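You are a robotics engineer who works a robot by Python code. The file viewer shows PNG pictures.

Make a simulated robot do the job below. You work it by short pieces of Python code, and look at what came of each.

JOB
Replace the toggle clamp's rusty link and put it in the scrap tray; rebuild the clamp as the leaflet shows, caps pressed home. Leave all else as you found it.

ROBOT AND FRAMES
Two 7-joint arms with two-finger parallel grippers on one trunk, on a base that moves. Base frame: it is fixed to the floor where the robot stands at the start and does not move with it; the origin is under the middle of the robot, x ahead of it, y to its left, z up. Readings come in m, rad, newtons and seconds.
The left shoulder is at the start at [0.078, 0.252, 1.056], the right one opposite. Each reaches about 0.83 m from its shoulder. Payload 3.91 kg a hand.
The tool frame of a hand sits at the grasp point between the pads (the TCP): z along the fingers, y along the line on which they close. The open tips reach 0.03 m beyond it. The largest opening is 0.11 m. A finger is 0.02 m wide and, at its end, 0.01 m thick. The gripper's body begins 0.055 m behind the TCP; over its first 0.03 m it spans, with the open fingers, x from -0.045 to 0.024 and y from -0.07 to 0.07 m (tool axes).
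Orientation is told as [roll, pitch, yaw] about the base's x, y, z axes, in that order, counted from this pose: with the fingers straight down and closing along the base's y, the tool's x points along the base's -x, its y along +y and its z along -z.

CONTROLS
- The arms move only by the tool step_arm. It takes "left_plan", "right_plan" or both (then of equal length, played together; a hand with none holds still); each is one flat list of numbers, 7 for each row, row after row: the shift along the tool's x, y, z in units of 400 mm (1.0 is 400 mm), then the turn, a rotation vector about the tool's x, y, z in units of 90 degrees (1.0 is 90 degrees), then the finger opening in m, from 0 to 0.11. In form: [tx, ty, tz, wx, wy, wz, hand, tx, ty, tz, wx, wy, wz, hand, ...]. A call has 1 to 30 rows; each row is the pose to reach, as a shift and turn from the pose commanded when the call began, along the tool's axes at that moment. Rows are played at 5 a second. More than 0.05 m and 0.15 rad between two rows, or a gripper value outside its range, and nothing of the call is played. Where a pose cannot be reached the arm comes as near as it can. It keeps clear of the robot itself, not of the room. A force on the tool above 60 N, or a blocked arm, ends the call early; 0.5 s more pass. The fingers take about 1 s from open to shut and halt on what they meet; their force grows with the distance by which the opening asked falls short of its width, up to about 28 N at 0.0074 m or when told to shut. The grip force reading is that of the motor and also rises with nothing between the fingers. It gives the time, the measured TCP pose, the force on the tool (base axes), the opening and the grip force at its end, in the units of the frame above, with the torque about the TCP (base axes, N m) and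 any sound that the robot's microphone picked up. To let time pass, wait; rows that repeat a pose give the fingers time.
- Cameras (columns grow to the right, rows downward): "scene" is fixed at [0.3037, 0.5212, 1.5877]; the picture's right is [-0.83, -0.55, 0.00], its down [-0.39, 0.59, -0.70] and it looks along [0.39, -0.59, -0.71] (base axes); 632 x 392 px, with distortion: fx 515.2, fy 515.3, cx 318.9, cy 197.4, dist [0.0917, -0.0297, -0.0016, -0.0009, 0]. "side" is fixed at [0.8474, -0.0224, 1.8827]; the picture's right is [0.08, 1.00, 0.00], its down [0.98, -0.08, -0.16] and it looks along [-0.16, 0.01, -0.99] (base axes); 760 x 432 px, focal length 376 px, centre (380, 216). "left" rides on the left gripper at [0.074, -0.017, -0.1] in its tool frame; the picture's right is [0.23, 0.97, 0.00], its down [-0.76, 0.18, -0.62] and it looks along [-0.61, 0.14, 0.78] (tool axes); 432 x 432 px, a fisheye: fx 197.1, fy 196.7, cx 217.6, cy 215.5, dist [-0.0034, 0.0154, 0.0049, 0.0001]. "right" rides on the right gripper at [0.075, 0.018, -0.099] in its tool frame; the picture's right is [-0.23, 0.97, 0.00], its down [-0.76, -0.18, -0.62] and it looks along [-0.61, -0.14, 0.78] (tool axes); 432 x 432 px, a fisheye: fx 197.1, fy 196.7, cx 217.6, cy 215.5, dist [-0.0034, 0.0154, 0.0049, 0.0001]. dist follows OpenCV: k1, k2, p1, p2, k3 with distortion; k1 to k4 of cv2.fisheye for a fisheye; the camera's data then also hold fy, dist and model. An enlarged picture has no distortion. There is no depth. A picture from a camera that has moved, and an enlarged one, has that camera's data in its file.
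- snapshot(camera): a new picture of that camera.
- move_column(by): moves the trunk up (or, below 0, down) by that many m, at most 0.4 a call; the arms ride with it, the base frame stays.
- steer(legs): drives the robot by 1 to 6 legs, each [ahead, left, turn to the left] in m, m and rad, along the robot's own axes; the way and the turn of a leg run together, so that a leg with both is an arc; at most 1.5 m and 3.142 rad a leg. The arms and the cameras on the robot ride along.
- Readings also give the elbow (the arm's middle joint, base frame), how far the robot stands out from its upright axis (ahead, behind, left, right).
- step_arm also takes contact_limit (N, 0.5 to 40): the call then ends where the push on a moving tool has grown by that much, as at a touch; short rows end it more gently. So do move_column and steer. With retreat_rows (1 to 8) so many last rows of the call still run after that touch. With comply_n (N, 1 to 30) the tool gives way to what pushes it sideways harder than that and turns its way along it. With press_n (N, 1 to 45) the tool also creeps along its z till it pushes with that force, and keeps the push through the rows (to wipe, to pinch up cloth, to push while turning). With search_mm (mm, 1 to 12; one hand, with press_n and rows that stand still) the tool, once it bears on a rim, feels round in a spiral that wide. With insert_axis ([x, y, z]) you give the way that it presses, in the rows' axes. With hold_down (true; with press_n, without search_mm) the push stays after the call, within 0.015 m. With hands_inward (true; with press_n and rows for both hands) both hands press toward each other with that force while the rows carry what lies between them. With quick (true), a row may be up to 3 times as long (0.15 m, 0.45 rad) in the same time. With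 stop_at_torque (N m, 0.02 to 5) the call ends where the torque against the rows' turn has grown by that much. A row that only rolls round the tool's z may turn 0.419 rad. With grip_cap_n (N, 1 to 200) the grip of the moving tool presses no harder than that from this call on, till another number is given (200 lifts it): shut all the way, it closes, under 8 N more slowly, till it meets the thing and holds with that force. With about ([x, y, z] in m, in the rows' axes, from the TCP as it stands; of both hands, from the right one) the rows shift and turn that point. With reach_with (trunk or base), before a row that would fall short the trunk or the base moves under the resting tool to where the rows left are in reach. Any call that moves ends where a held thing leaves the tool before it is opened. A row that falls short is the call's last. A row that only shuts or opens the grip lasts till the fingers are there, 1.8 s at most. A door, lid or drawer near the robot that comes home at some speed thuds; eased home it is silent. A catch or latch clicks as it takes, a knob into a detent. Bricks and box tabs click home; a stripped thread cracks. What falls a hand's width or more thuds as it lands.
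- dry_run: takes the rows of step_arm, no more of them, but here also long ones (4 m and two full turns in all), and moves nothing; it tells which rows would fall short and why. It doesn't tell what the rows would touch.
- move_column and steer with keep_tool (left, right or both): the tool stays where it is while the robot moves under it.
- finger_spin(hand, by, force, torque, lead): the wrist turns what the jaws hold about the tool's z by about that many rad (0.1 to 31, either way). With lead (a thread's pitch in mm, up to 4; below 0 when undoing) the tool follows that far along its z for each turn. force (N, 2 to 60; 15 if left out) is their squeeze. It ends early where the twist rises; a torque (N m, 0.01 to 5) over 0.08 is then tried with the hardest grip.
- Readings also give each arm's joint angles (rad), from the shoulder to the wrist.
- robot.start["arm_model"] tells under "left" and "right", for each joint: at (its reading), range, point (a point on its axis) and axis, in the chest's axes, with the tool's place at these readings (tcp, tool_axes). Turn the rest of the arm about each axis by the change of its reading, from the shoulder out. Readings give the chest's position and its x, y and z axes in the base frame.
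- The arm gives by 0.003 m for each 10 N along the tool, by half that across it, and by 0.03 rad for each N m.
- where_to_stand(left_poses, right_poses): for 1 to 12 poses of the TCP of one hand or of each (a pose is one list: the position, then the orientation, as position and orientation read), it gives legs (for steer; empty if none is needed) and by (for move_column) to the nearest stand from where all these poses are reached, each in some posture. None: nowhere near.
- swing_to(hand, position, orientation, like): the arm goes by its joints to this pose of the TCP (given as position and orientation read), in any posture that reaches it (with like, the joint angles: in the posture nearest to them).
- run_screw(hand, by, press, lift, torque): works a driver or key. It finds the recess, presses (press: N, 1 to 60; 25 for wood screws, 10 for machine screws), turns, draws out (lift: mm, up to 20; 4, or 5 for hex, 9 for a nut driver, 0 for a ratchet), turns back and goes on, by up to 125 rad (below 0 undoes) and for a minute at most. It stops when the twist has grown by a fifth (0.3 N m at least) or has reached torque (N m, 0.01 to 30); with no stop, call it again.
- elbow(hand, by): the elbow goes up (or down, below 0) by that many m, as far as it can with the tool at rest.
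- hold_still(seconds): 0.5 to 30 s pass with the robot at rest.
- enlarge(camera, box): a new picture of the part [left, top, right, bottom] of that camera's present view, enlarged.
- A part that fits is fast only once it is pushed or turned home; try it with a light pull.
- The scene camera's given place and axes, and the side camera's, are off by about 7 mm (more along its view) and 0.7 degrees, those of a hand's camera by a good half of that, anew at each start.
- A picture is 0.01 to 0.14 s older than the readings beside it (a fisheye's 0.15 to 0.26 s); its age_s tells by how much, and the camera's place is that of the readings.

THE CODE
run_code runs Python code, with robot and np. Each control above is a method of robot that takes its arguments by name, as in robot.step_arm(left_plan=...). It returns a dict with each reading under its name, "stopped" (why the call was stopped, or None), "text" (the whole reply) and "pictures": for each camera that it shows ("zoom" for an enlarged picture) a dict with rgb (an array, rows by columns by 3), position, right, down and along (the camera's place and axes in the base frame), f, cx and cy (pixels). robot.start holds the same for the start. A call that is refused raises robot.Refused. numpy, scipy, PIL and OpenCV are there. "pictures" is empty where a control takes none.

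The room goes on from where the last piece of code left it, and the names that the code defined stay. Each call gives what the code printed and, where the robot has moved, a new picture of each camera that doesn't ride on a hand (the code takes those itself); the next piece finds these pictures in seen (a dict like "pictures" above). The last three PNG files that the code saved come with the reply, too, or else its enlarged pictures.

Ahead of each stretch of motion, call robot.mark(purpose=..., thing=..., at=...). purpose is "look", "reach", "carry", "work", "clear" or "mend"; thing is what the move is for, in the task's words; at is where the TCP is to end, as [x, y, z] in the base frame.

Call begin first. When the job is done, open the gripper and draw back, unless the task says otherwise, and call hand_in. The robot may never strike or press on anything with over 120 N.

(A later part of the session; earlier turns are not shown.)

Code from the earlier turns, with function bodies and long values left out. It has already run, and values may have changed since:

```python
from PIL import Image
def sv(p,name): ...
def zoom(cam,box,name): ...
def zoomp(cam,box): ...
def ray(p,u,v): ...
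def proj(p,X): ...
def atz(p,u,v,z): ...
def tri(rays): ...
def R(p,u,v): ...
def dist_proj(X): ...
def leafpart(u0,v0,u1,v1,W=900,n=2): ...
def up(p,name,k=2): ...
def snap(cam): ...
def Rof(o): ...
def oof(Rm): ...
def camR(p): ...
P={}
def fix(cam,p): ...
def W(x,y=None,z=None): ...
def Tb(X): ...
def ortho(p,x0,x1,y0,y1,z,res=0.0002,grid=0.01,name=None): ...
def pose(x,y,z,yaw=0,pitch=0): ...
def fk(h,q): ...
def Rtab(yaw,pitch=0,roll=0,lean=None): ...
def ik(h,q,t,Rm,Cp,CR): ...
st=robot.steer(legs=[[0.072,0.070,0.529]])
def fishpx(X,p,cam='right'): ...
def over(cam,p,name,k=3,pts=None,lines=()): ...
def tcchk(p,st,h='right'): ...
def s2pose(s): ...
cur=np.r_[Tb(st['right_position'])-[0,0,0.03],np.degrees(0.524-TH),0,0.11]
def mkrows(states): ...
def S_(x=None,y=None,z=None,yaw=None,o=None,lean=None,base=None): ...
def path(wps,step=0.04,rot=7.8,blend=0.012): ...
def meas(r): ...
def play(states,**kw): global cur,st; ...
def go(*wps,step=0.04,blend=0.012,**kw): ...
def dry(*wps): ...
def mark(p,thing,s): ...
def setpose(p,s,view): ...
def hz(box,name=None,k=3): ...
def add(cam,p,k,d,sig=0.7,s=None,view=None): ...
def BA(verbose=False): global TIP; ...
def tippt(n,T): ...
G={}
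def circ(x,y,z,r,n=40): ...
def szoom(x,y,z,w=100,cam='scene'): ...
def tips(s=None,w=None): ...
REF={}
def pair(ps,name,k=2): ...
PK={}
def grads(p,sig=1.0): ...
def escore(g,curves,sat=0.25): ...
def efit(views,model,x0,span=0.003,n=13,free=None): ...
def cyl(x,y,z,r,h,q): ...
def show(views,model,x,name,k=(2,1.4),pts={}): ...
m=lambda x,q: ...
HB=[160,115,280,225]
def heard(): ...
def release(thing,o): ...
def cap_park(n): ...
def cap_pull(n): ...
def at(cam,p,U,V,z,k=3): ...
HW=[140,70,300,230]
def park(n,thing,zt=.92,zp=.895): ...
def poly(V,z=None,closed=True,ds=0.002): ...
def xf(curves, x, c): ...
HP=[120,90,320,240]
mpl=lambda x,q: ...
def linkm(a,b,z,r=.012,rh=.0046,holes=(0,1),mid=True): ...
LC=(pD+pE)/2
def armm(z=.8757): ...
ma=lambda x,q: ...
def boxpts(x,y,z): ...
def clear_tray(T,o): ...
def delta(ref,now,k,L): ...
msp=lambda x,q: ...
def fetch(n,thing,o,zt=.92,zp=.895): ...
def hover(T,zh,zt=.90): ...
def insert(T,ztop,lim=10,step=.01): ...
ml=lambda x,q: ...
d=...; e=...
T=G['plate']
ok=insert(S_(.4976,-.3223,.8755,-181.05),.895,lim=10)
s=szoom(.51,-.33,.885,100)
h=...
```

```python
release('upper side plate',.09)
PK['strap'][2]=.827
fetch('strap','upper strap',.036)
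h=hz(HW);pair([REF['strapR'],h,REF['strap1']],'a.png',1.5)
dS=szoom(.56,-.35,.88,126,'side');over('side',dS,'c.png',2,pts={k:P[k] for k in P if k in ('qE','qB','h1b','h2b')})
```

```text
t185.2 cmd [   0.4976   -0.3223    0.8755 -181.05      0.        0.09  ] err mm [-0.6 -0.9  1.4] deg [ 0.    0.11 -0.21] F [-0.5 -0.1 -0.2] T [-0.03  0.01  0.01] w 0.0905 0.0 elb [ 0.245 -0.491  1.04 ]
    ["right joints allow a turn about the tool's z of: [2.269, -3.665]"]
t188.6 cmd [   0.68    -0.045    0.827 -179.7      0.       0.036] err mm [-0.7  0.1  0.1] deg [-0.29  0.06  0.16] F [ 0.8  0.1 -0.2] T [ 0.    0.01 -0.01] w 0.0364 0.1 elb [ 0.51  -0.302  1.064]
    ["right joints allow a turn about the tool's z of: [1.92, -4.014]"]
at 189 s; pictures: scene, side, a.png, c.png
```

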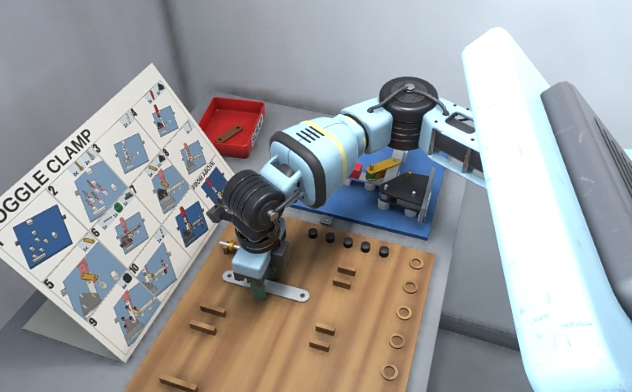

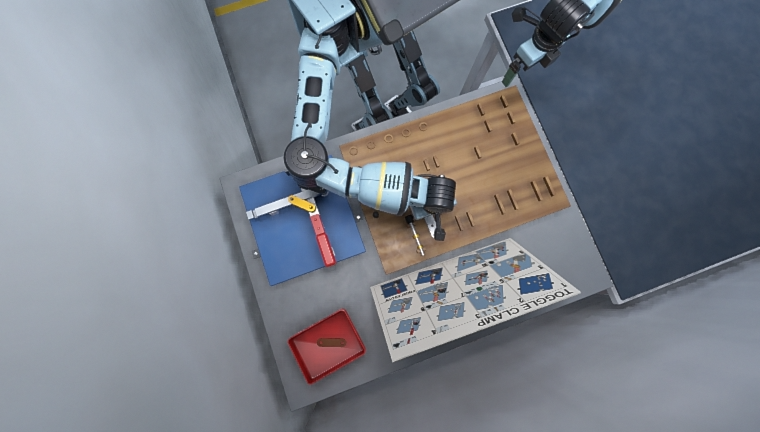

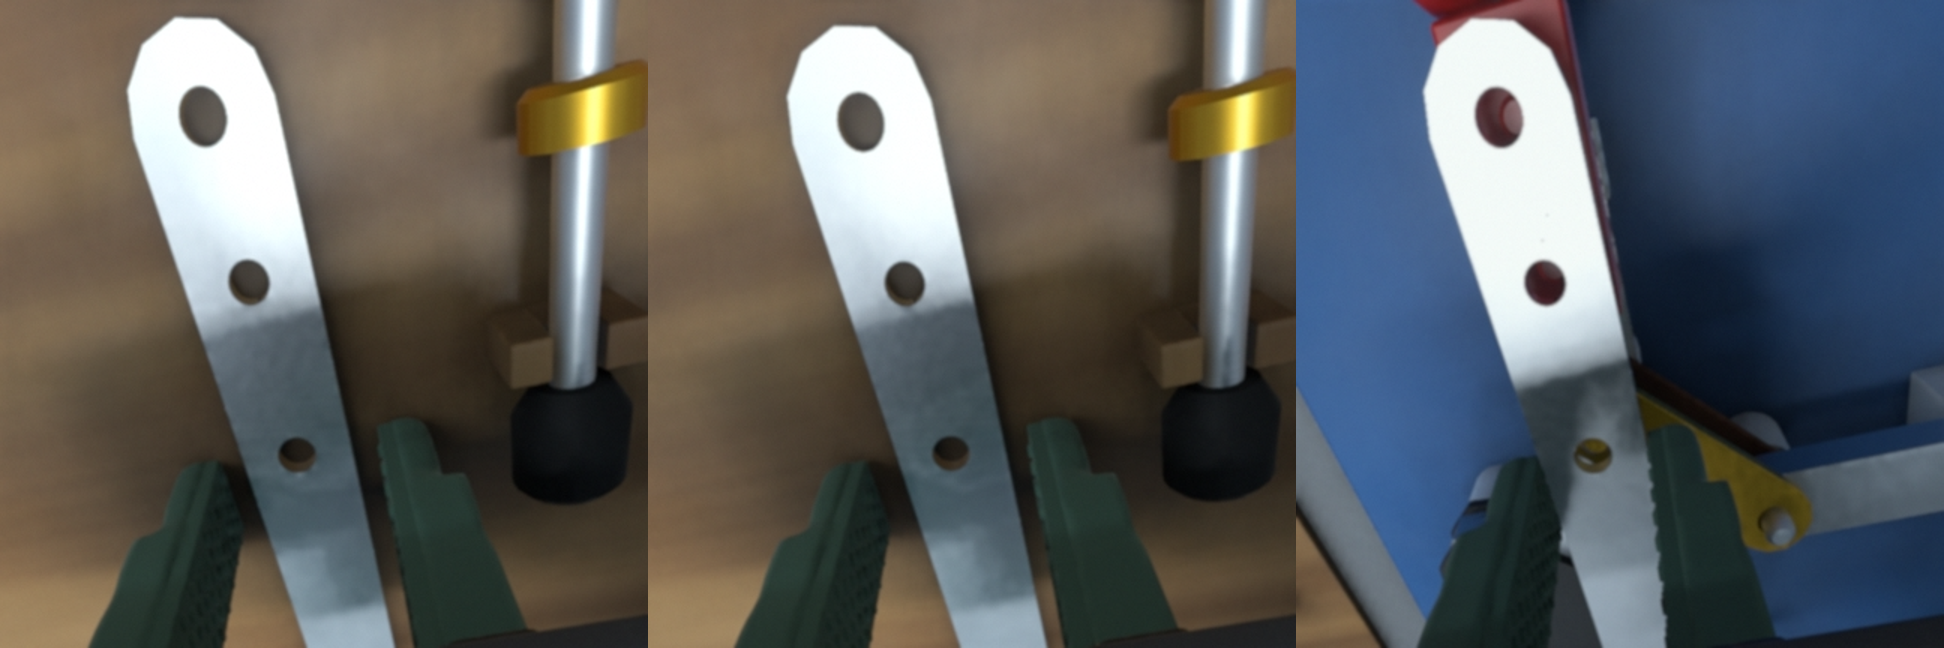

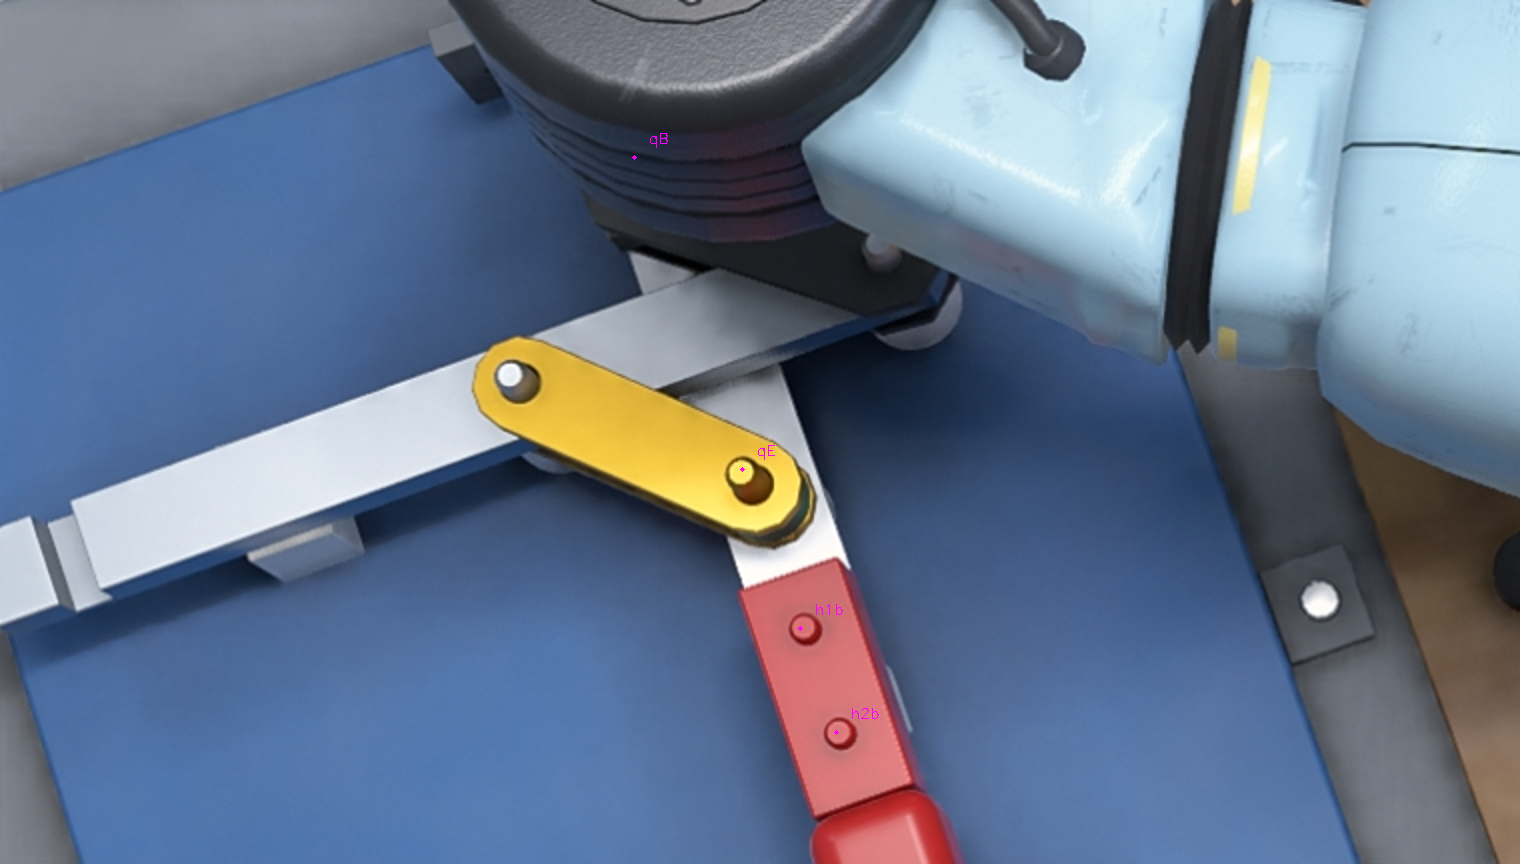

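```python
d,e=delta(REF['strapR'],h,1.5,[((203,116),(213,122),.8306),((249,282),(257,284),.8306),((297,455),(303,453),.8306),((522,155),(525,160),.842),((512,387),(515,386),.845)]);print(d,e)
play([S_(.68+d[0],-.045+d[1]*.8,.8259)]);play([S_(o=0)])
T=G['strap'];mark('carry','upper strap',T)
hover(T,.899)
h=hz(HW);s=szoom(.55,-.345,.885,110)
pair([REF['strap1'],h],'a.png',2.2);over('scene',s,'b.png',2,pts={k:P[k] for k in P if k[0]=='q'})
```

```text
[-0.001  -0.0011 -0.0005] 0.302153726956476
t189.1 cmd [   0.679    -0.0459    0.8259 -179.7       0.        0.036 ] err mm [ 2.1  0.9 -0.8] deg [-0.17 -0.06  0.16] F [-0.   0.3  0.9] T [ 0.01 -0.03 -0.03] w 0.0364 0.3 elb [ 0.51  -0.303  1.062]
    ["right joints allow a turn about the tool's z of: [1.92, -4.014]"]
t189.7 cmd [   0.679    -0.0459    0.8259 -179.7       0.        0.    ] err mm [-0.5 -1.  -0.7] deg [-0.06 -0.    0.11] F [0.2 0.  2.2] T [ 0.05 -0.04  0.  ] w 0.0238 28.7 elb [ 0.513 -0.304  1.064]
    ["right joints allow a turn about the tool's z of: [1.92, -4.014]"]
t193.2 cmd [   0.5605   -0.3455    0.899  -179.7       0.        0.    ] err mm [-0.7 -0.2 -0.7] deg [-0.11 -0.    0.11] F [ 0.1 -1.1 -1.4] T [ 0.02 -0.01  0.  ] w 0.0238 27.8 elb [ 0.293 -0.479  1.052]
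    ["right joints allow a turn about the tool's z of: [2.443, -3.491]"]
at 193 s; pictures: scene, side, a.png, b.png
```

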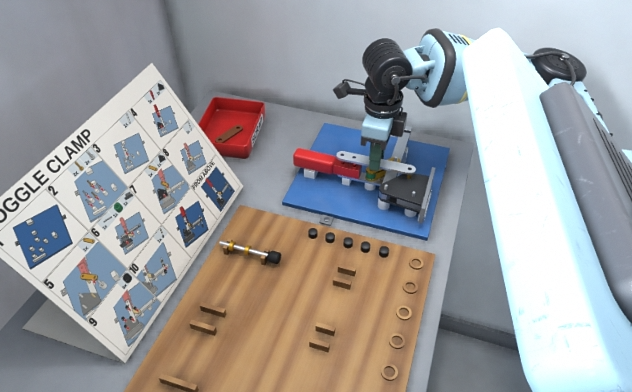

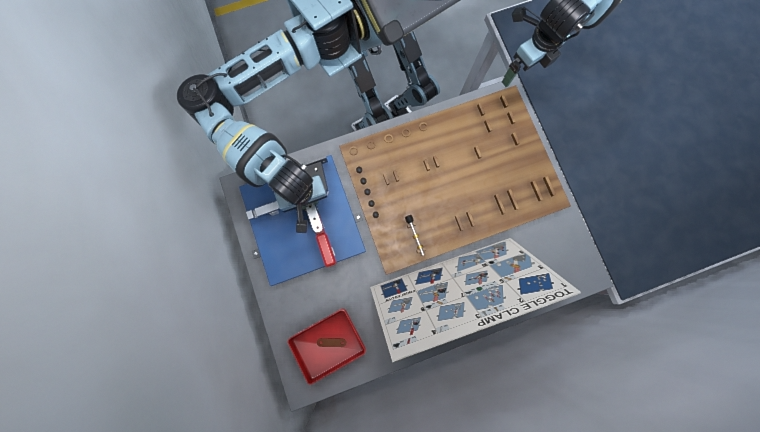

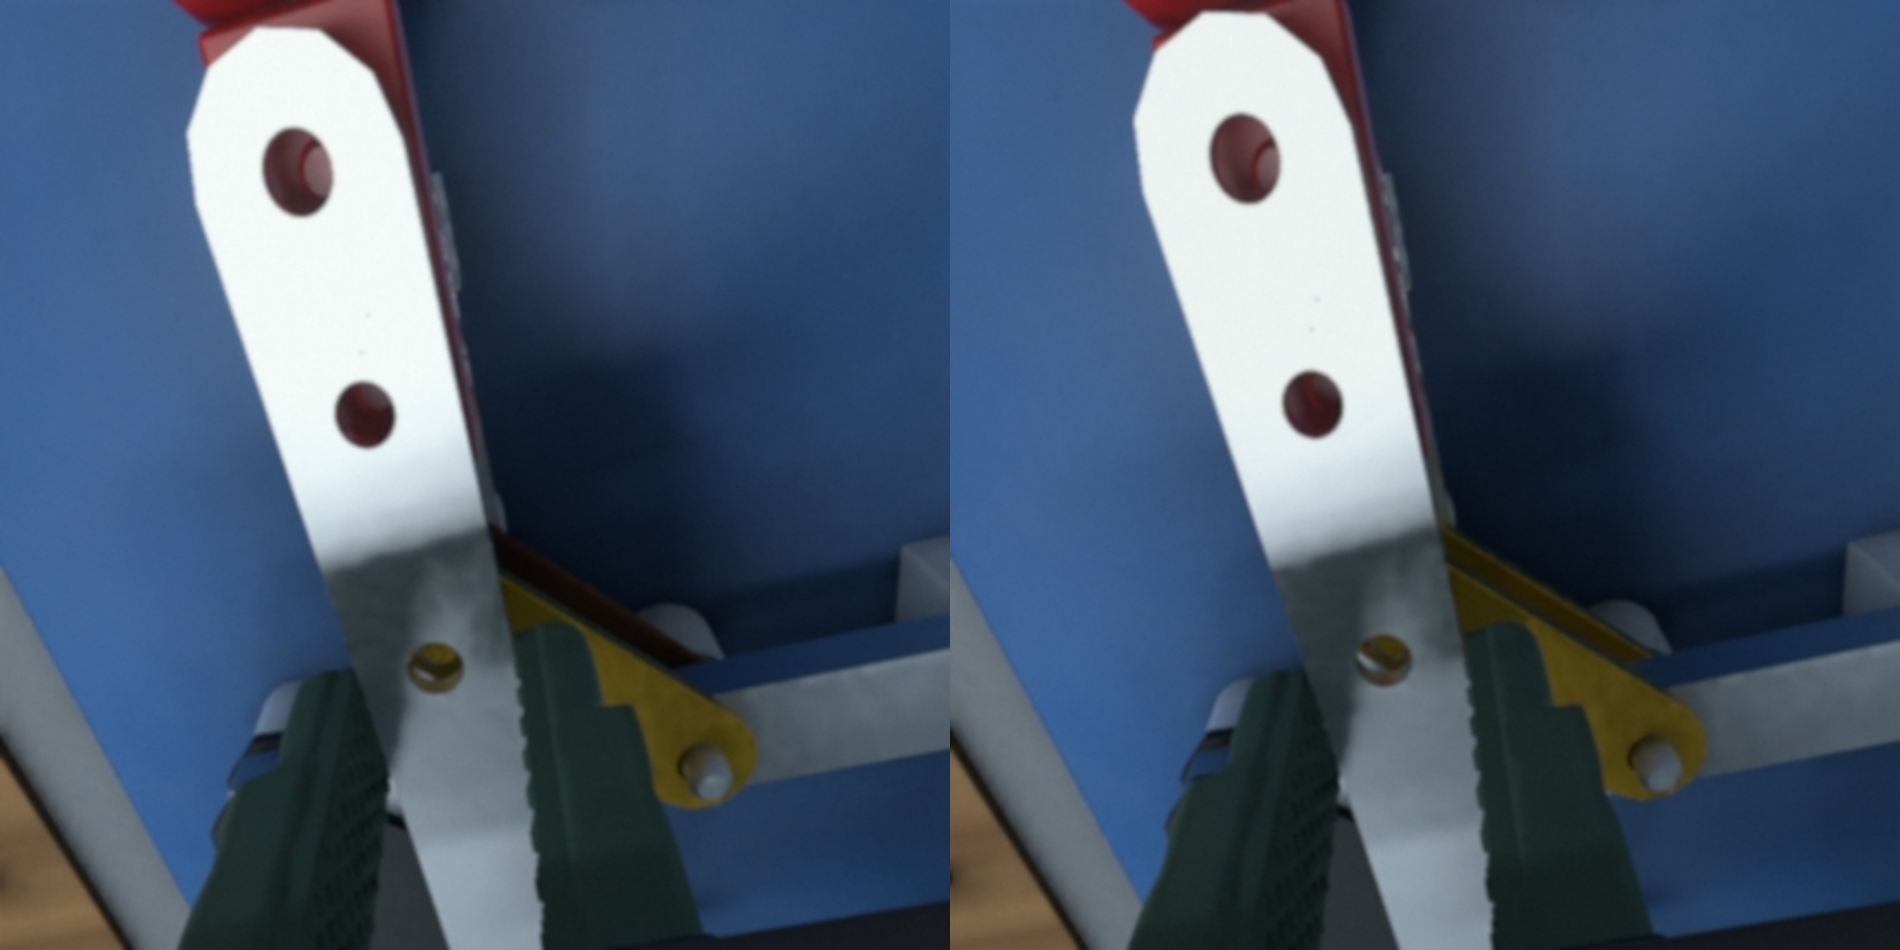

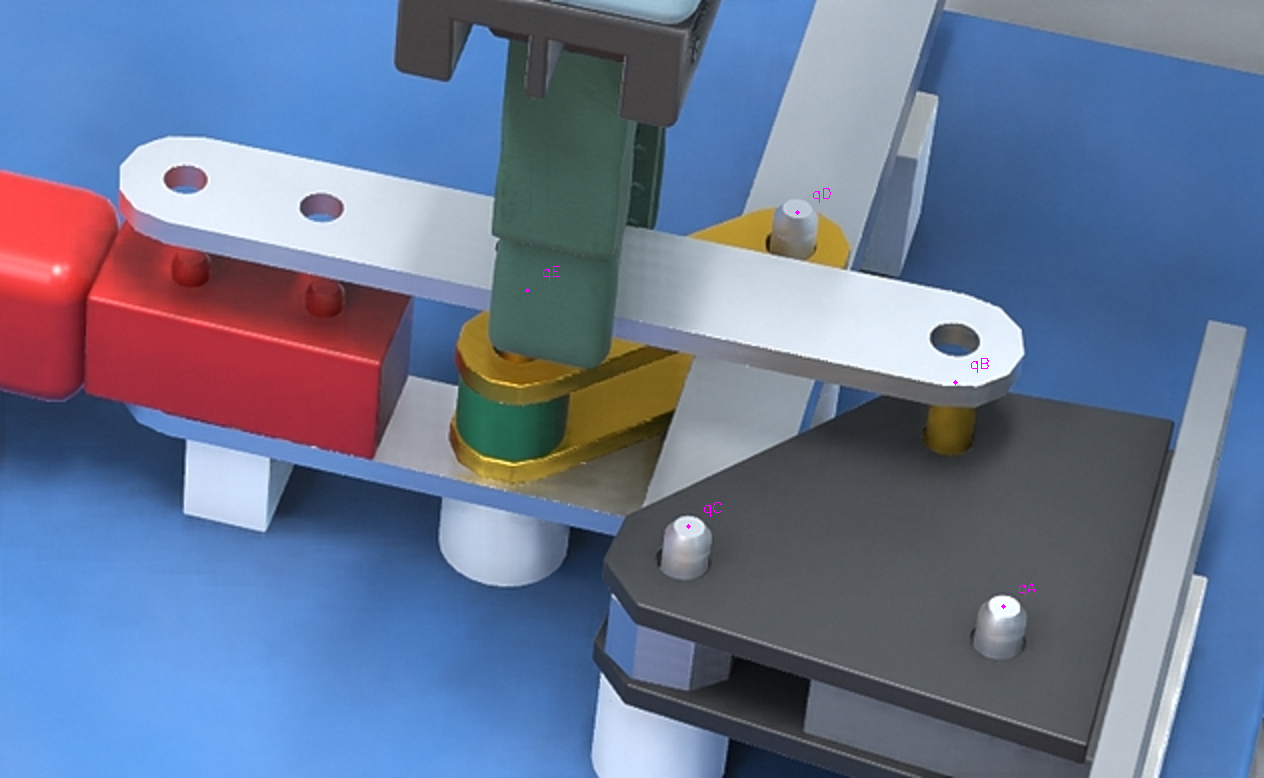

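```python
ok=insert(S_(.5596,-.3455,.881),.887,lim=10)
h=hz(HW);s=szoom(.56,-.345,.885)
pair([REF['strap0'],h],'a.png',1.5);over('scene',s,'b.png',2,pts={k:P[k] for k in P if k in ('qA','qC','qD','qB','h1b','h2b')})
```

```text
t195.7 cmd [   0.5596   -0.3455    0.881  -179.7       0.        0.    ] err mm [-0.1  0.1  0.6] deg [-0.11 -0.    0.11] F [ 0.6 -0.7  3.5] T [0.02 0.08 0.  ] w 0.0238 27.7 elb [ 0.288 -0.483  1.056]
    ["right joints allow a turn about the tool's z of: [2.443, -3.491]"]
at 196 s; pictures: scene, side, a.png, b.png
```

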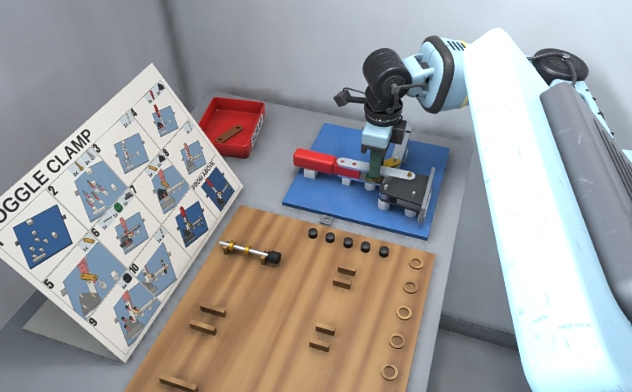

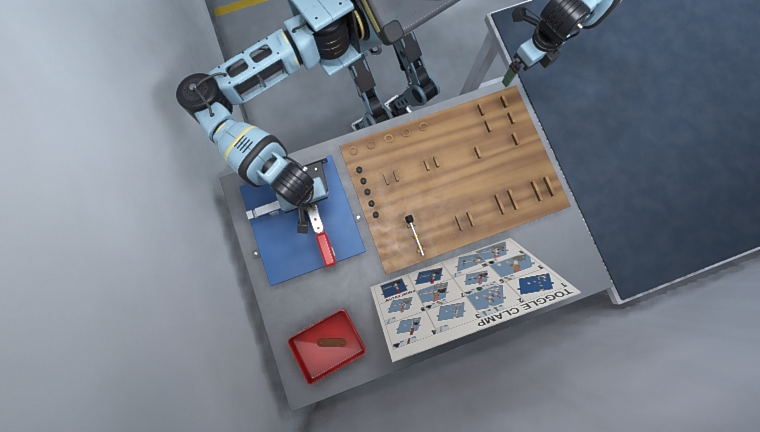

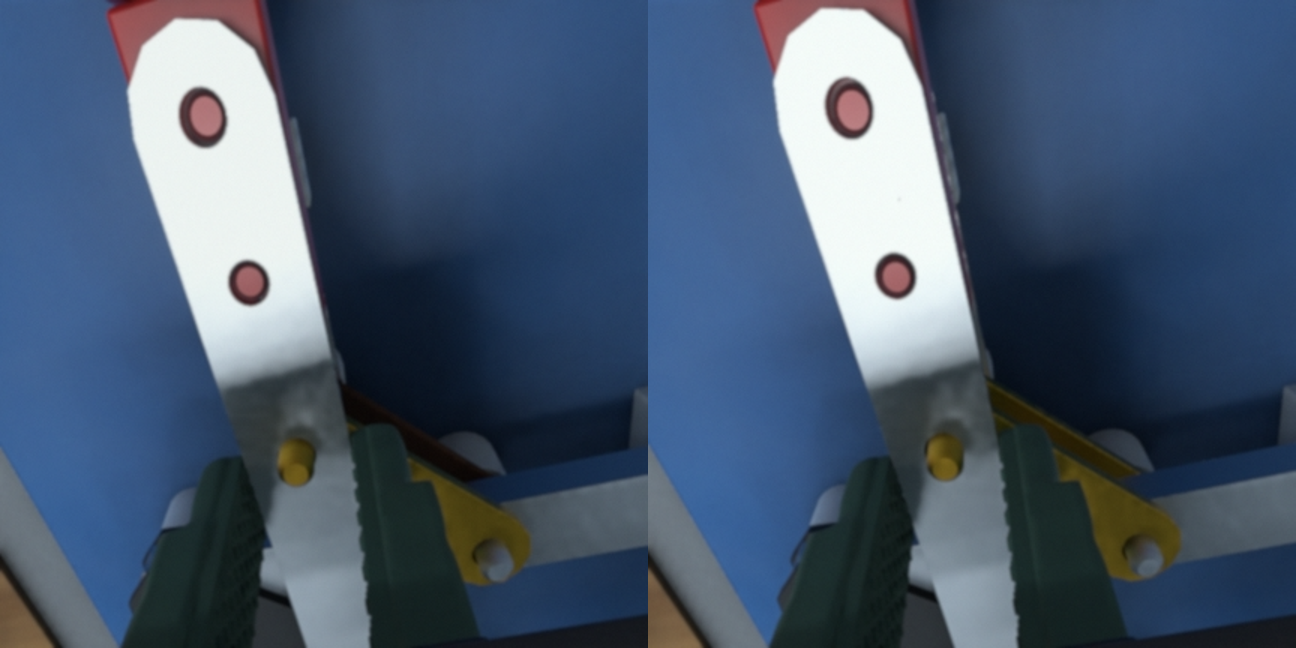

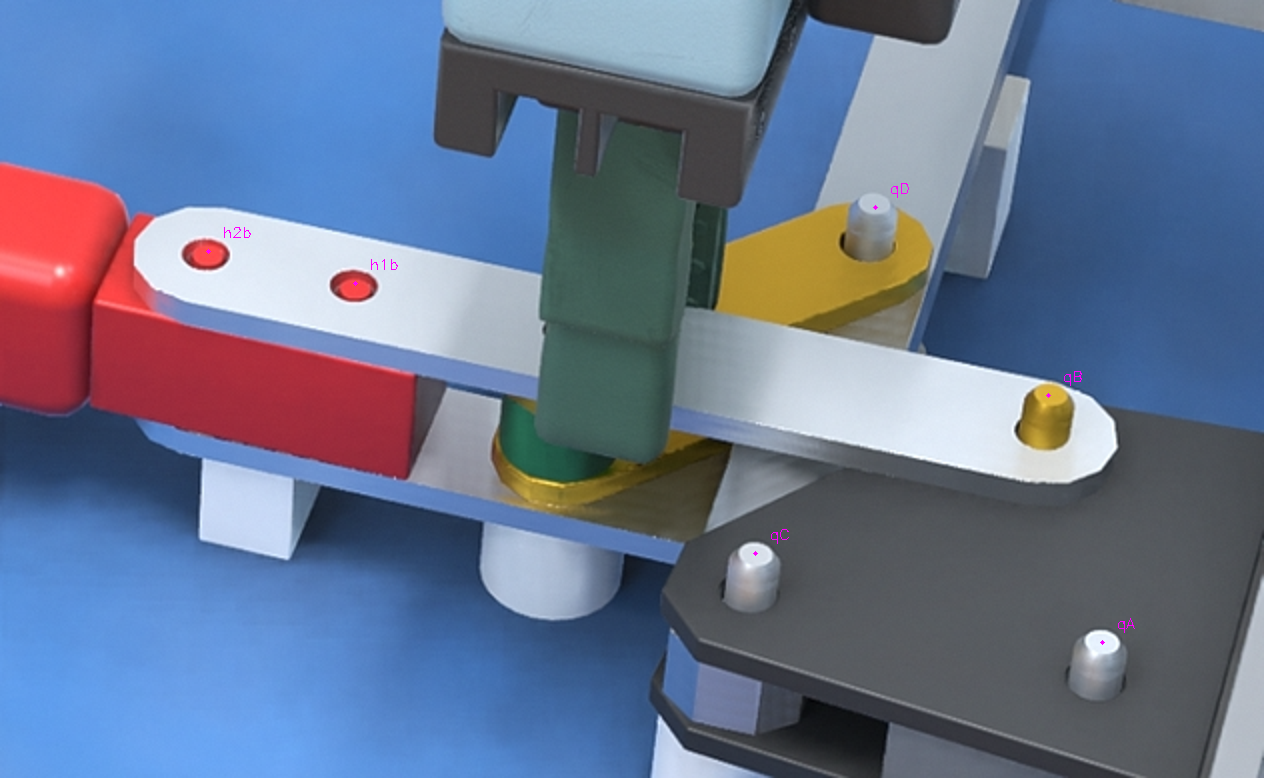

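```python
release('upper strap',.036)
PINZ=dict(A=.8893,C=.8893,D=.8893,B=.8944,E=.8944)
PIN={n:Tb(P['q'+n])[:2] for n in 'ABCDE'}
def cap_fetch(n):
    global inh,pin
    PK[n][2]=.8288
    fetch(n,'cap',.028,zp=.905)
    m=lambda x,q:cyl(x[0],x[1],cur[2]+.0093,.009,.012,q)
    h=hz(HB);x=efit([('right',h)],m,cur[:2]);print('cap at',(x-cur[:2])*1e3);assert np.linalg.norm(x-cur[:2])<.003
    play([S_(x[0],x[1],o=0)])
    h0=hz(HB);x0=efit([('right',h0)],m,cur[:2],span=.002);inh=x0-cur[:2];print('in hand',inh*1e3)
    over('right',h0,'_a.jpg',2,pts={},lines=m(x0,fix('right',h0)))
    T=S_(*(PIN[n]-inh),G[n][2]);mark('carry','cap',T)
    zh=PINZ[n]+.024
    play(list(path([S_(z=.905),S_(z=zh+.012,base=T),S_(z=zh+.005,base=T)],blend=.008))+[S_(z=zh+d,base=T) for d in(.0025,.001,.0003,0)])
    h=hz(HB);mp=lambda x,q:[circ(x[0],x[1],PINZ[n],.0027)]
    pin=efit([('right',h)],mp,PIN[n],span=.0015);x1=efit([('right',h)],m,cur[:2]+inh,span=.001);print('pin',pin,'pin-cap mm',(pin-cur[:2]-inh)*1e3,(pin-x1)*1e3)
    over('right',h,'_b.jpg',2,pts={},lines=m(x1,fix('right',h))+mp(pin,0))
    Image.fromarray(np.concatenate([np.array(Image.open(f))[200:800,150:700] for f in('_a.jpg','_b.jpg')],1)).save('a.png')
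cap_fetch('B')
```

```text
t196.7 cmd [   0.5596   -0.3455    0.881  -179.7       0.        0.036 ] err mm [-0.2  0.1  0.5] deg [-0.11 -0.    0.11] F [0.1 0.7 0.4] T [-0.01  0.    0.  ] w 0.0354 0.1 elb [ 0.288 -0.483  1.056]
    ["right joints allow a turn about the tool's z of: [2.443, -3.491]"]
t199.7 cmd [   0.64     -0.185     0.8288 -180.        0.        0.028 ] err mm [ 0.1 -0.2 -0.4] deg [-0.17  0.06 -0.11] F [ 0.3 -0.9 -0.4] T [0.02 0.03 0.  ] w 0.0298 0.0 elb [ 0.429 -0.408  1.05 ]
    ["right joints allow a turn about the tool's z of: [2.094, -3.84]"]
cap at [-0.1304  0.1584]
t200.3 cmd [   0.6399   -0.1848    0.8288 -180.        0.        0.    ] err mm [ 0.2 -0.4 -0.5] deg [-0.29  0.06 -0.11] F [ 0.2 -0.1 -0.3] T [0.   0.01 0.03] w 0.0172 28.3 elb [ 0.429 -0.408  1.05 ]
    ["right joints allow a turn about the tool's z of: [2.094, -3.84]"]
in hand [-0.4773  0.256 ]
t203.3 cmd [   0.4928   -0.3463    0.9184 -180.        0.        0.    ] err mm [ 0.5  0.2 -0.7] deg [-0.17 -0.06 -0.11] F [ 0.   0.1 -0.7] T [ 0.01 -0.    0.02] w 0.0172 28.3 elb [ 0.235 -0.489  1.051]
    ["right joints allow a turn about the tool's z of: [2.269, -3.491]"]
pin [ 0.4937 -0.3457] pin-cap mm [1.3622 0.374 ] [1.4399 0.4117]
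at 203 s; pictures: scene, side, a.png
```

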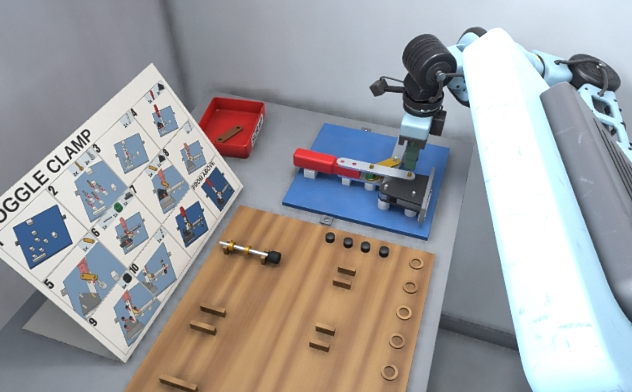

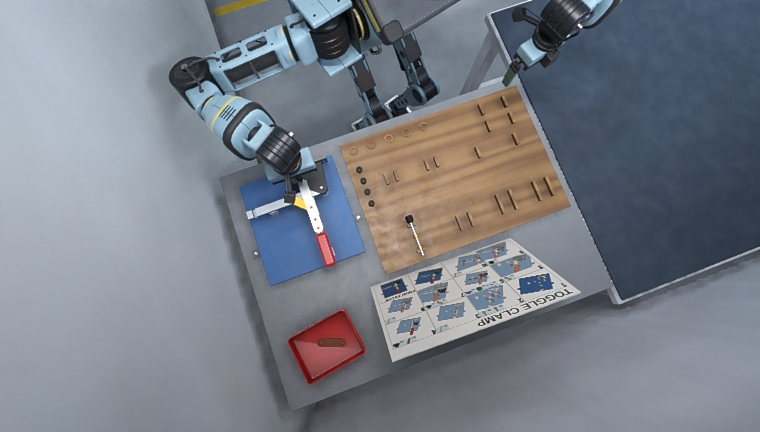

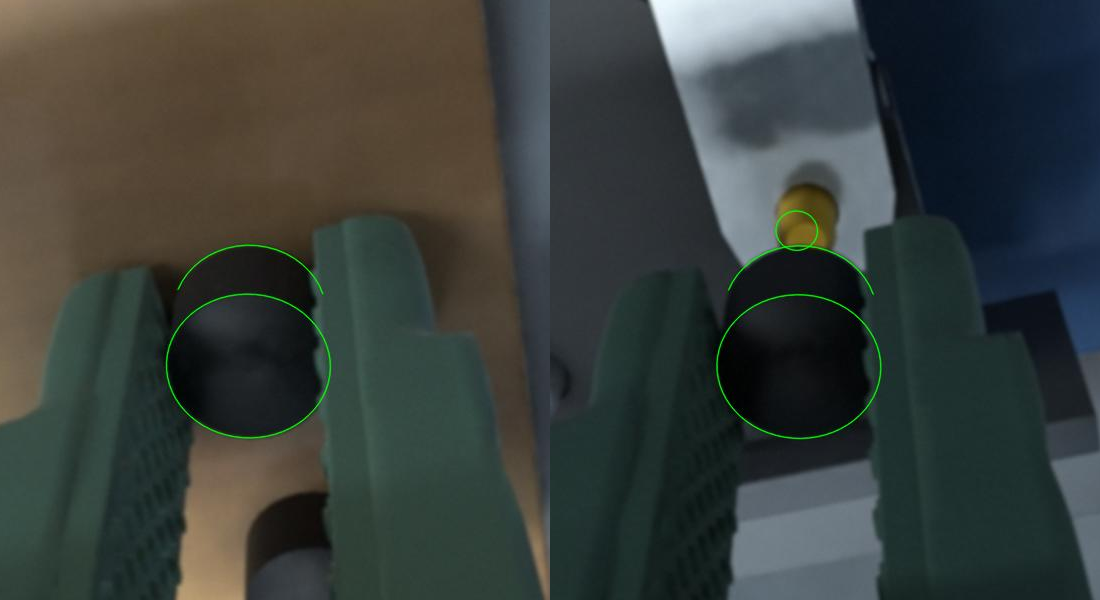

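```python
T=S_(.4927,-.3465,.8882)
mark('work','cap',T)
play([S_(z=T[2]+d,base=T) for d in(.026,.02,.014,.0105,.008,.006,.004,.002,.001,0)],contact_limit=14)
h=hz(HB);pair([REF['B0'],h],'a.png',1.5)
```

```text
t205.8 cmd [   0.4927   -0.3465    0.8882 -180.        0.        0.    ] err mm [ 0.1  0.1 -0.9] deg [-0.    0.11  0.06] F [-2.9  1.8  3.7] T [0.1  0.09 0.01] w 0.0172 28.2 elb [ 0.227 -0.492  1.048]
    ["right joints allow a turn about the tool's z of: [2.269, -3.491]", 'heard: snap']
at 206 s; pictures: scene, side, a.png
```

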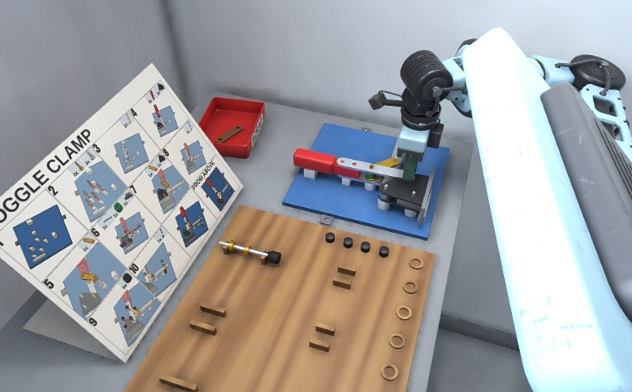

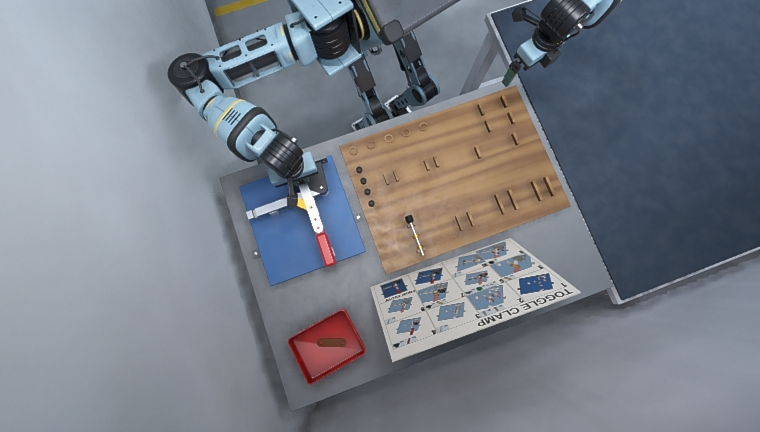

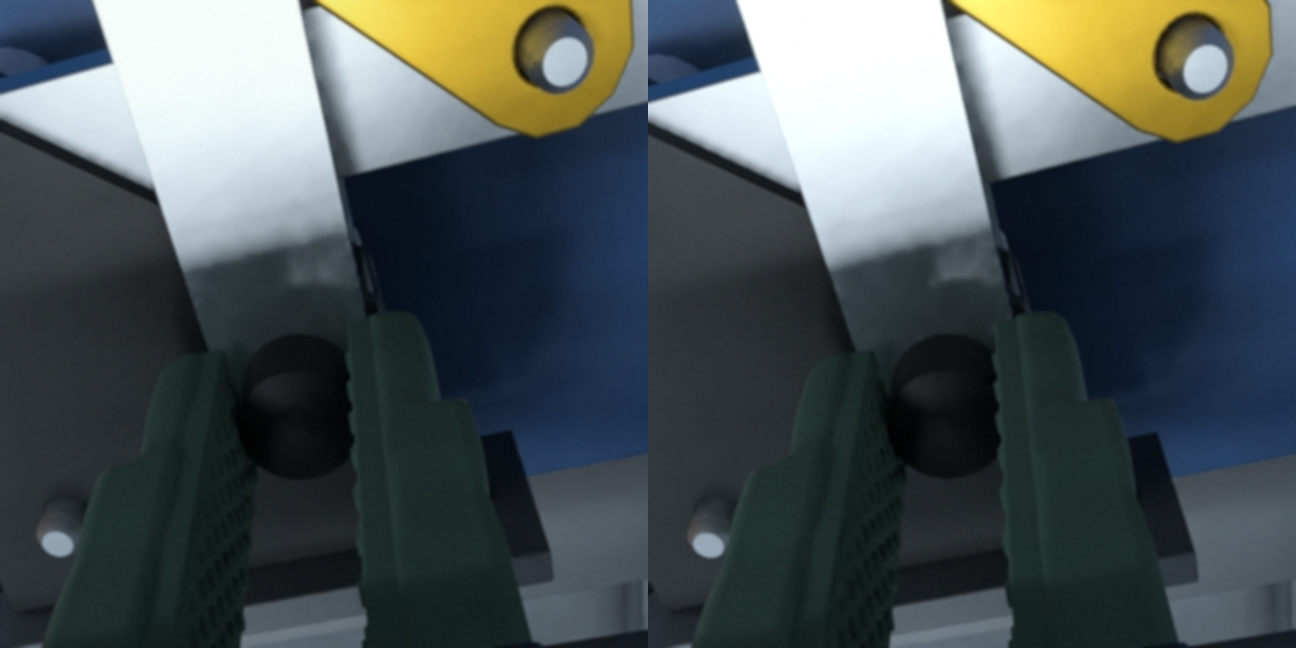

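```python
def press_check(dp=.0028,up=.0013):
    F=Tb(st['right_force']);z0=cur[2]+max(F[2],0)*.0003;xy=cur[:2]+np.clip(F[:2],-4,4)*.00015
    play([S_(*xy,z0-.0022),S_(*xy,z0-.001-dp),S_(*xy,z0-.001-dp)]);Fp=st['right_force'][2];snd=heard()
    play([S_(z=z0-.001),S_(z=z0+up*.5),S_(z=z0+up),S_(z=z0+up)]);Fu=st['right_force'][2];snd2=heard()
    print('press',Fp,snd,'pull',Fu,snd2);return Fp,Fu,snd2,z0
r=press_check()
over('scene',szoom(.52,-.33,.88),'b.png',2,pts={k:P[k] for k in ('p1','p2','pnl','pnr','h1b')})
```

```text
t206.5 cmd [   0.4923   -0.3462    0.8855 -180.        0.        0.    ] err mm [0.4 0.  1.7] deg [-0.11 -0.23  0.06] F [-0.9 -0.7  7.6] T [ 0.01  0.08 -0.01] w 0.0172 28.2 elb [ 0.225 -0.49   1.05 ]
    ["right joints allow a turn about the tool's z of: [2.269, -3.491]"]
t207.4 cmd [   0.4923   -0.3462    0.8906 -180.        0.        0.    ] err mm [ 0.4 -0.1 -3.2] deg [-0.11 -0.11  0.06] F [-0.6  0.7 -2.9] T [ 0.04  0.02 -0.01] w 0.0172 27.8 elb [ 0.225 -0.489  1.047]
    ["right joints allow a turn about the tool's z of: [2.269, -3.491]"]
press 7.6 [] pull -2.9 []
at 207 s; pictures: scene, side, b.png
```

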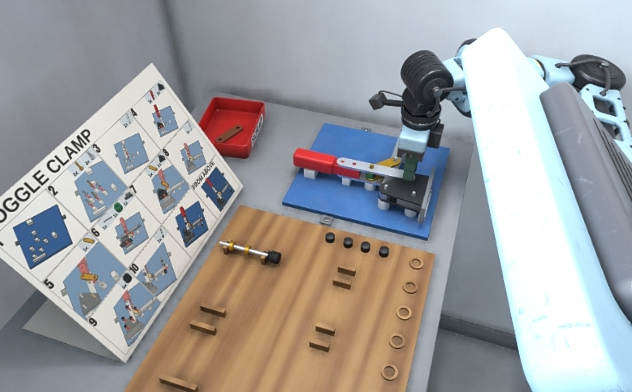

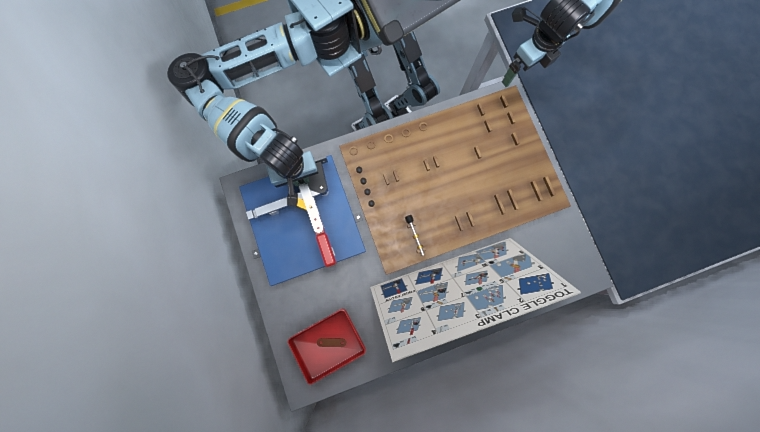

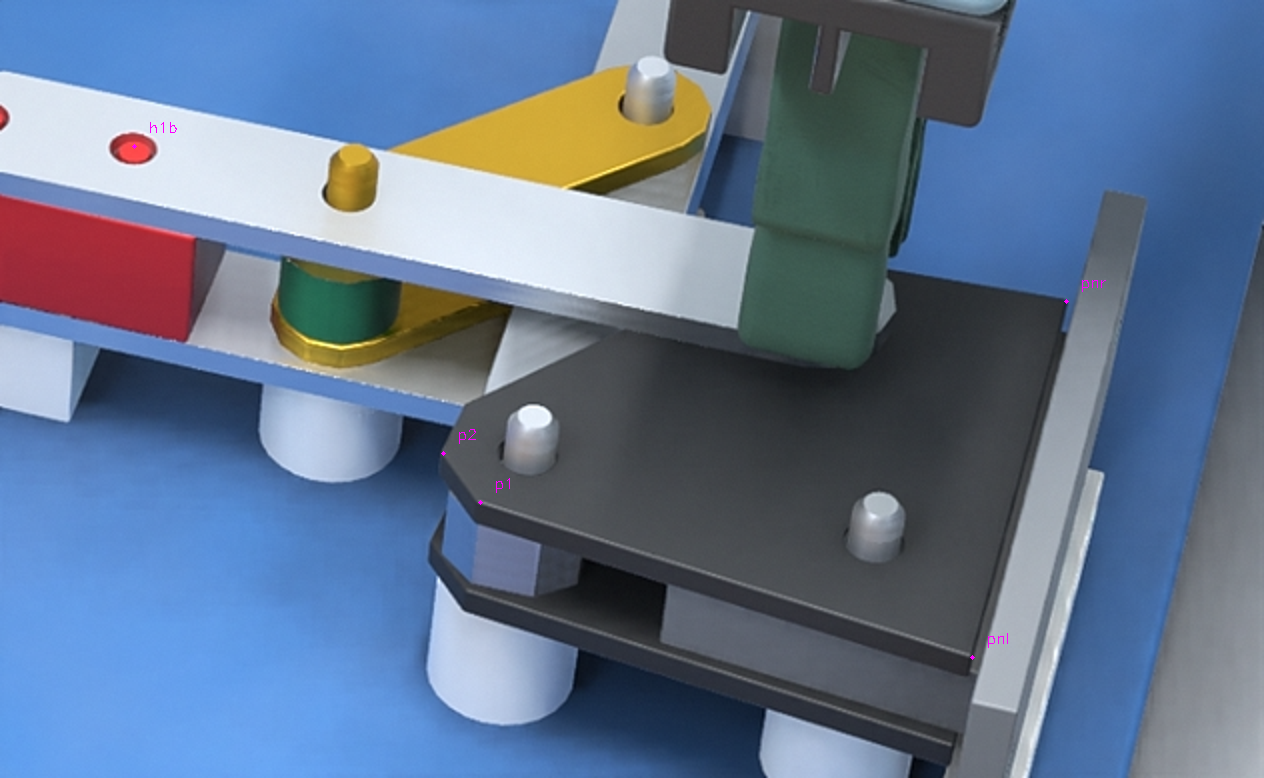

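```python
s=szoom(.52,-.33,.88)
for n,uv in dict(E=(354,156),D=(653,68),C=(534,417),A=(880,503)).items():
    PIN[n]=at('scene',s,*uv,PINZ[n],2)[:2];print(n,PIN[n],G[n][:2])
def let_go_cap():
    mark('clear','cap',cur);play([S_(z=cur[2]-.001,o=.028)]);assert not any('pop' in l for l in heard())
def cap_fetch(n):
    global inh,pin
    PK[n][2]=.8288
    fetch(n,'cap',.028,zp=.905)
    m=lambda x,q:cyl(x[0],x[1],cur[2]+.0093,.009,.012,q)
    h=hz(HB);x=efit([('right',h)],m,cur[:2]);print('cap at',(x-cur[:2])*1e3);assert np.linalg.norm(x-cur[:2])<.003
    play([S_(x[0],x[1],o=0)])
    h0=hz(HB);x0=efit([('right',h0)],m,cur[:2],span=.002);inh=x0-cur[:2];print('in hand',inh*1e3)
    T=S_(*(PIN[n]-inh+[-.0005,.0002]),G[n][2]);mark('carry','cap',T)
    zh=PINZ[n]+.028
    play(list(path([S_(z=.905),S_(z=zh+.012,base=T),S_(z=zh+.005,base=T)],blend=.008))+[S_(z=zh+d,base=T) for d in(.0025,.001,.0003,0)])
    h=hz(HB);a=np.linspace(-2.1,2.1,30);mp=lambda x,q:[W(np.stack([x[0]+.0025*np.cos(a),x[1]+.0025*np.sin(a),0*a+PINZ[n]],1))]
    pin=efit([('right',h)],mp,PIN[n],span=.0008);print('pin',pin,'pin-cap mm',(pin-cur[:2]-inh)*1e3)
    over('right',h,'_b.jpg',3,pts={},lines=m(cur[:2]+inh,fix('right',h))+mp(cur[:2]+inh,0))
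    Image.open('_b.jpg').crop((300,400,950,1050)).save('a.png')
let_go_cap();cap_fetch('E')
```

```text
E [ 0.569  -0.3455] [ 0.5684 -0.3446]
D [ 0.5291 -0.3879] [ 0.5289 -0.3885]
C [ 0.5285 -0.3013] [ 0.5287 -0.3   ]
A [ 0.474  -0.2998] [ 0.4736 -0.299 ]
t208.2 cmd [   0.4923   -0.3462    0.8896 -180.        0.        0.028 ] err mm [ 0.5 -0.2 -1.9] deg [-0.11 -0.11  0.06] F [-0.3 -0.6  0.8] T [-0.03 -0.04 -0.02] w 0.0283 0.0 elb [ 0.225 -0.489  1.047]
    ["right joints allow a turn about the tool's z of: [2.269, -3.491]"]
t211.1 cmd [   0.605    -0.185     0.8288 -180.        0.        0.028 ] err mm [ 0.6 -1.1 -1.7] deg [-0.11 -0.11  0.06] F [ 0.4 -0.3  0.4] T [-0.02  0.01  0.03] w 0.0283 0.1 elb [ 0.409 -0.428  1.055]
    ["right joints allow a turn about the tool's z of: [1.92, -3.84]"]
cap at [0.2601 0.0028]
t211.9 cmd [   0.6053   -0.185     0.8288 -180.        0.        0.    ] err mm [ 0.3 -1.1 -1.8] deg [-0.11 -0.11  0.06] F [-0.2 -0.7  0.2] T [0.02 0.   0.02] w 0.017 27.9 elb [ 0.409 -0.428  1.055]
    ["right joints allow a turn about the tool's z of: [1.92, -3.84]"]
in hand [-0.0153  0.1885]
t214.6 cmd [   0.5685   -0.3455    0.9224 -180.        0.        0.    ] err mm [ 0.9 -0.6 -1.3] deg [-0.11 -0.11  0.06] F [0.4 0.2 0.1] T [-0.02  0.01  0.04] w 0.017 27.8 elb [ 0.304 -0.481  1.062]
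    ["right joints allow a turn about the tool's z of: [2.443, -3.491]"]
pin [ 0.5693 -0.3446] pin-cap mm [0.7782 0.6621]
at 215 s; pictures: scene, side, a.png
```

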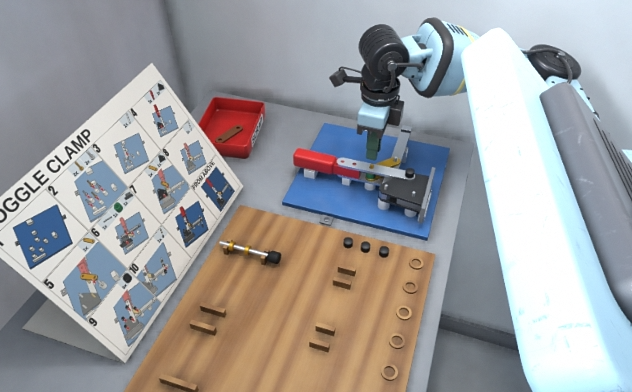

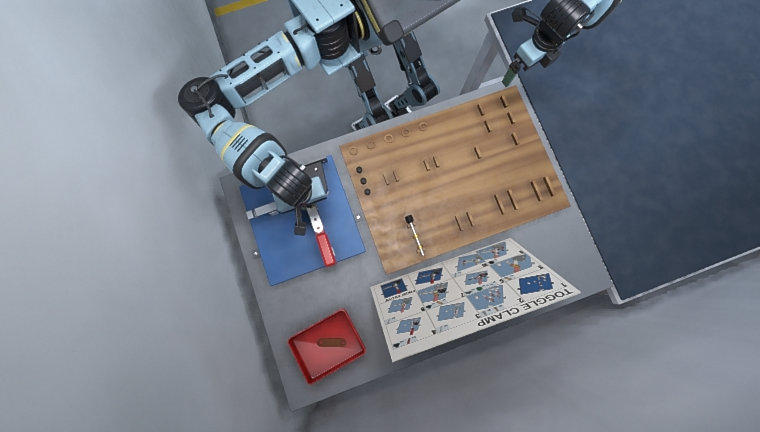

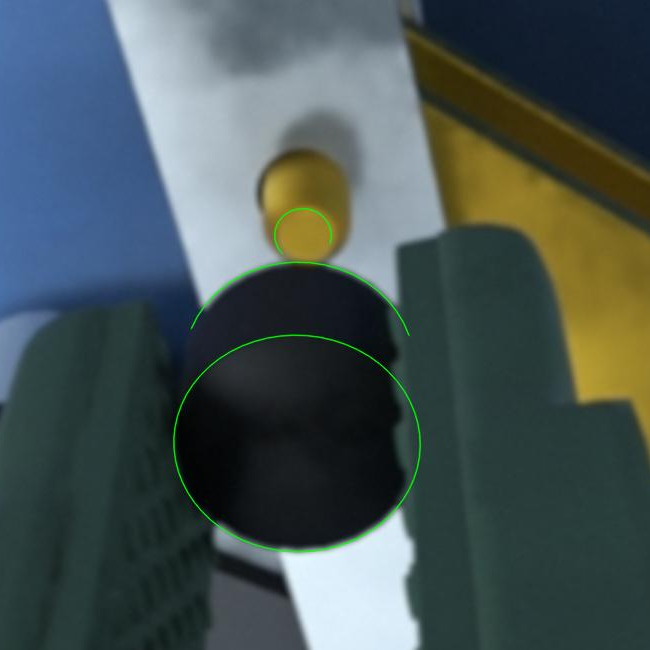

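```python
def cap_press(n,dx=0,dy=0):
    z0=G[n][2];T=S_(cur[0]+dx,cur[1]+dy,z0);mark('work','cap',T)
    play([S_(z=z0+d,base=T) for d in(.028,.021,.014,.0105,.008,.006,.004,.002,0,-.002,-.004)],contact_limit=22)
    Fp=st['right_force'][2];snd=heard()
    if st['stopped'] or not any('snap' in l for l in snd):return False
    play([S_(z=z0-.001),S_(z=z0+.001),S_(z=z0+.0017),S_(z=z0+.0017)]);Fu=st['right_force'][2];snd2=heard()
    print('press',Fp,snd,'pull',Fu,snd2);return Fu<-1.2 and not snd2
ok=cap_press('E')
if ok:let_go_cap();cap_fetch('D')
```

```text
t217.2 cmd [   0.5685   -0.3455    0.8848 -180.        0.        0.    ] err mm [ 1.7 -0.7  3.7] deg [-0.11 -0.23  0.06] F [-0.8 -0.8  9.1] T [-0.05  0.04  0.01] w 0.017 28.2 elb [ 0.293 -0.478  1.06 ]
    ["right joints allow a turn about the tool's z of: [2.443, -3.491]", 'heard: snap']
t218.1 cmd [   0.5685   -0.3455    0.8905 -180.        0.        0.    ] err mm [ 1.6 -0.9 -1.8] deg [-0.17  0.06 -0.11] F [ 0.8 -0.3 -2.1] T [-0.    0.02 -0.01] w 0.017 28.2 elb [ 0.293 -0.478  1.06 ]
    ["right joints allow a turn about the tool's z of: [2.443, -3.491]"]
press 9.1 ['heard: snap'] pull -2.1 []
t218.7 cmd [   0.5685   -0.3455    0.8895 -180.        0.        0.028 ] err mm [ 1.8 -0.9 -0.6] deg [-0.06 -0.06 -0.11] F [-0.3 -0.7  0. ] T [-0.   -0.04  0.  ] w 0.0279 0.1 elb [ 0.293 -0.478  1.06 ]
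    ["right joints allow a turn about the tool's z of: [2.443, -3.491]"]
t221.3 cmd [   0.57     -0.185     0.8288 -180.        0.        0.028 ] err mm [ 1.4  0.4 -1.3] deg [-0.17  0.06 -0.11] F [-0.4  0.3 -1. ] T [ 0.01 -0.   -0.03] w 0.0279 0.0 elb [ 0.392 -0.436  1.046]
    ["right joints allow a turn about the tool's z of: [1.92, -4.014]"]
cap at [-0.644   0.1999]
t221.9 cmd [   0.5694   -0.1848    0.8288 -180.        0.        0.    ] err mm [ 0.1 -0.7 -0.8] deg [-0.17 -0.06 -0.11] F [ 0.9 -1.1  0.1] T [-0.01  0.04 -0.02] w 0.0167 28.3 elb [ 0.39  -0.434  1.044]
    ["right joints allow a turn about the tool's z of: [1.92, -4.014]"]
in hand [-1.3705  0.0823]
t224.9 cmd [   0.53     -0.3878    0.9173 -180.        0.        0.    ] err mm [ 1.9 -0.5 -0.5] deg [-0.17  0.06 -0.11] F [0.4 0.5 0.4] T [ 0.03 -0.02 -0.01] w 0.0167 27.9 elb [ 0.251 -0.487  1.063]
    ["right joints allow a turn about the tool's z of: [2.443, -3.316]"]
pin [ 0.5291 -0.3876] pin-cap mm [0.493  0.0958]
at 225 s; pictures: scene, side, a.png
```

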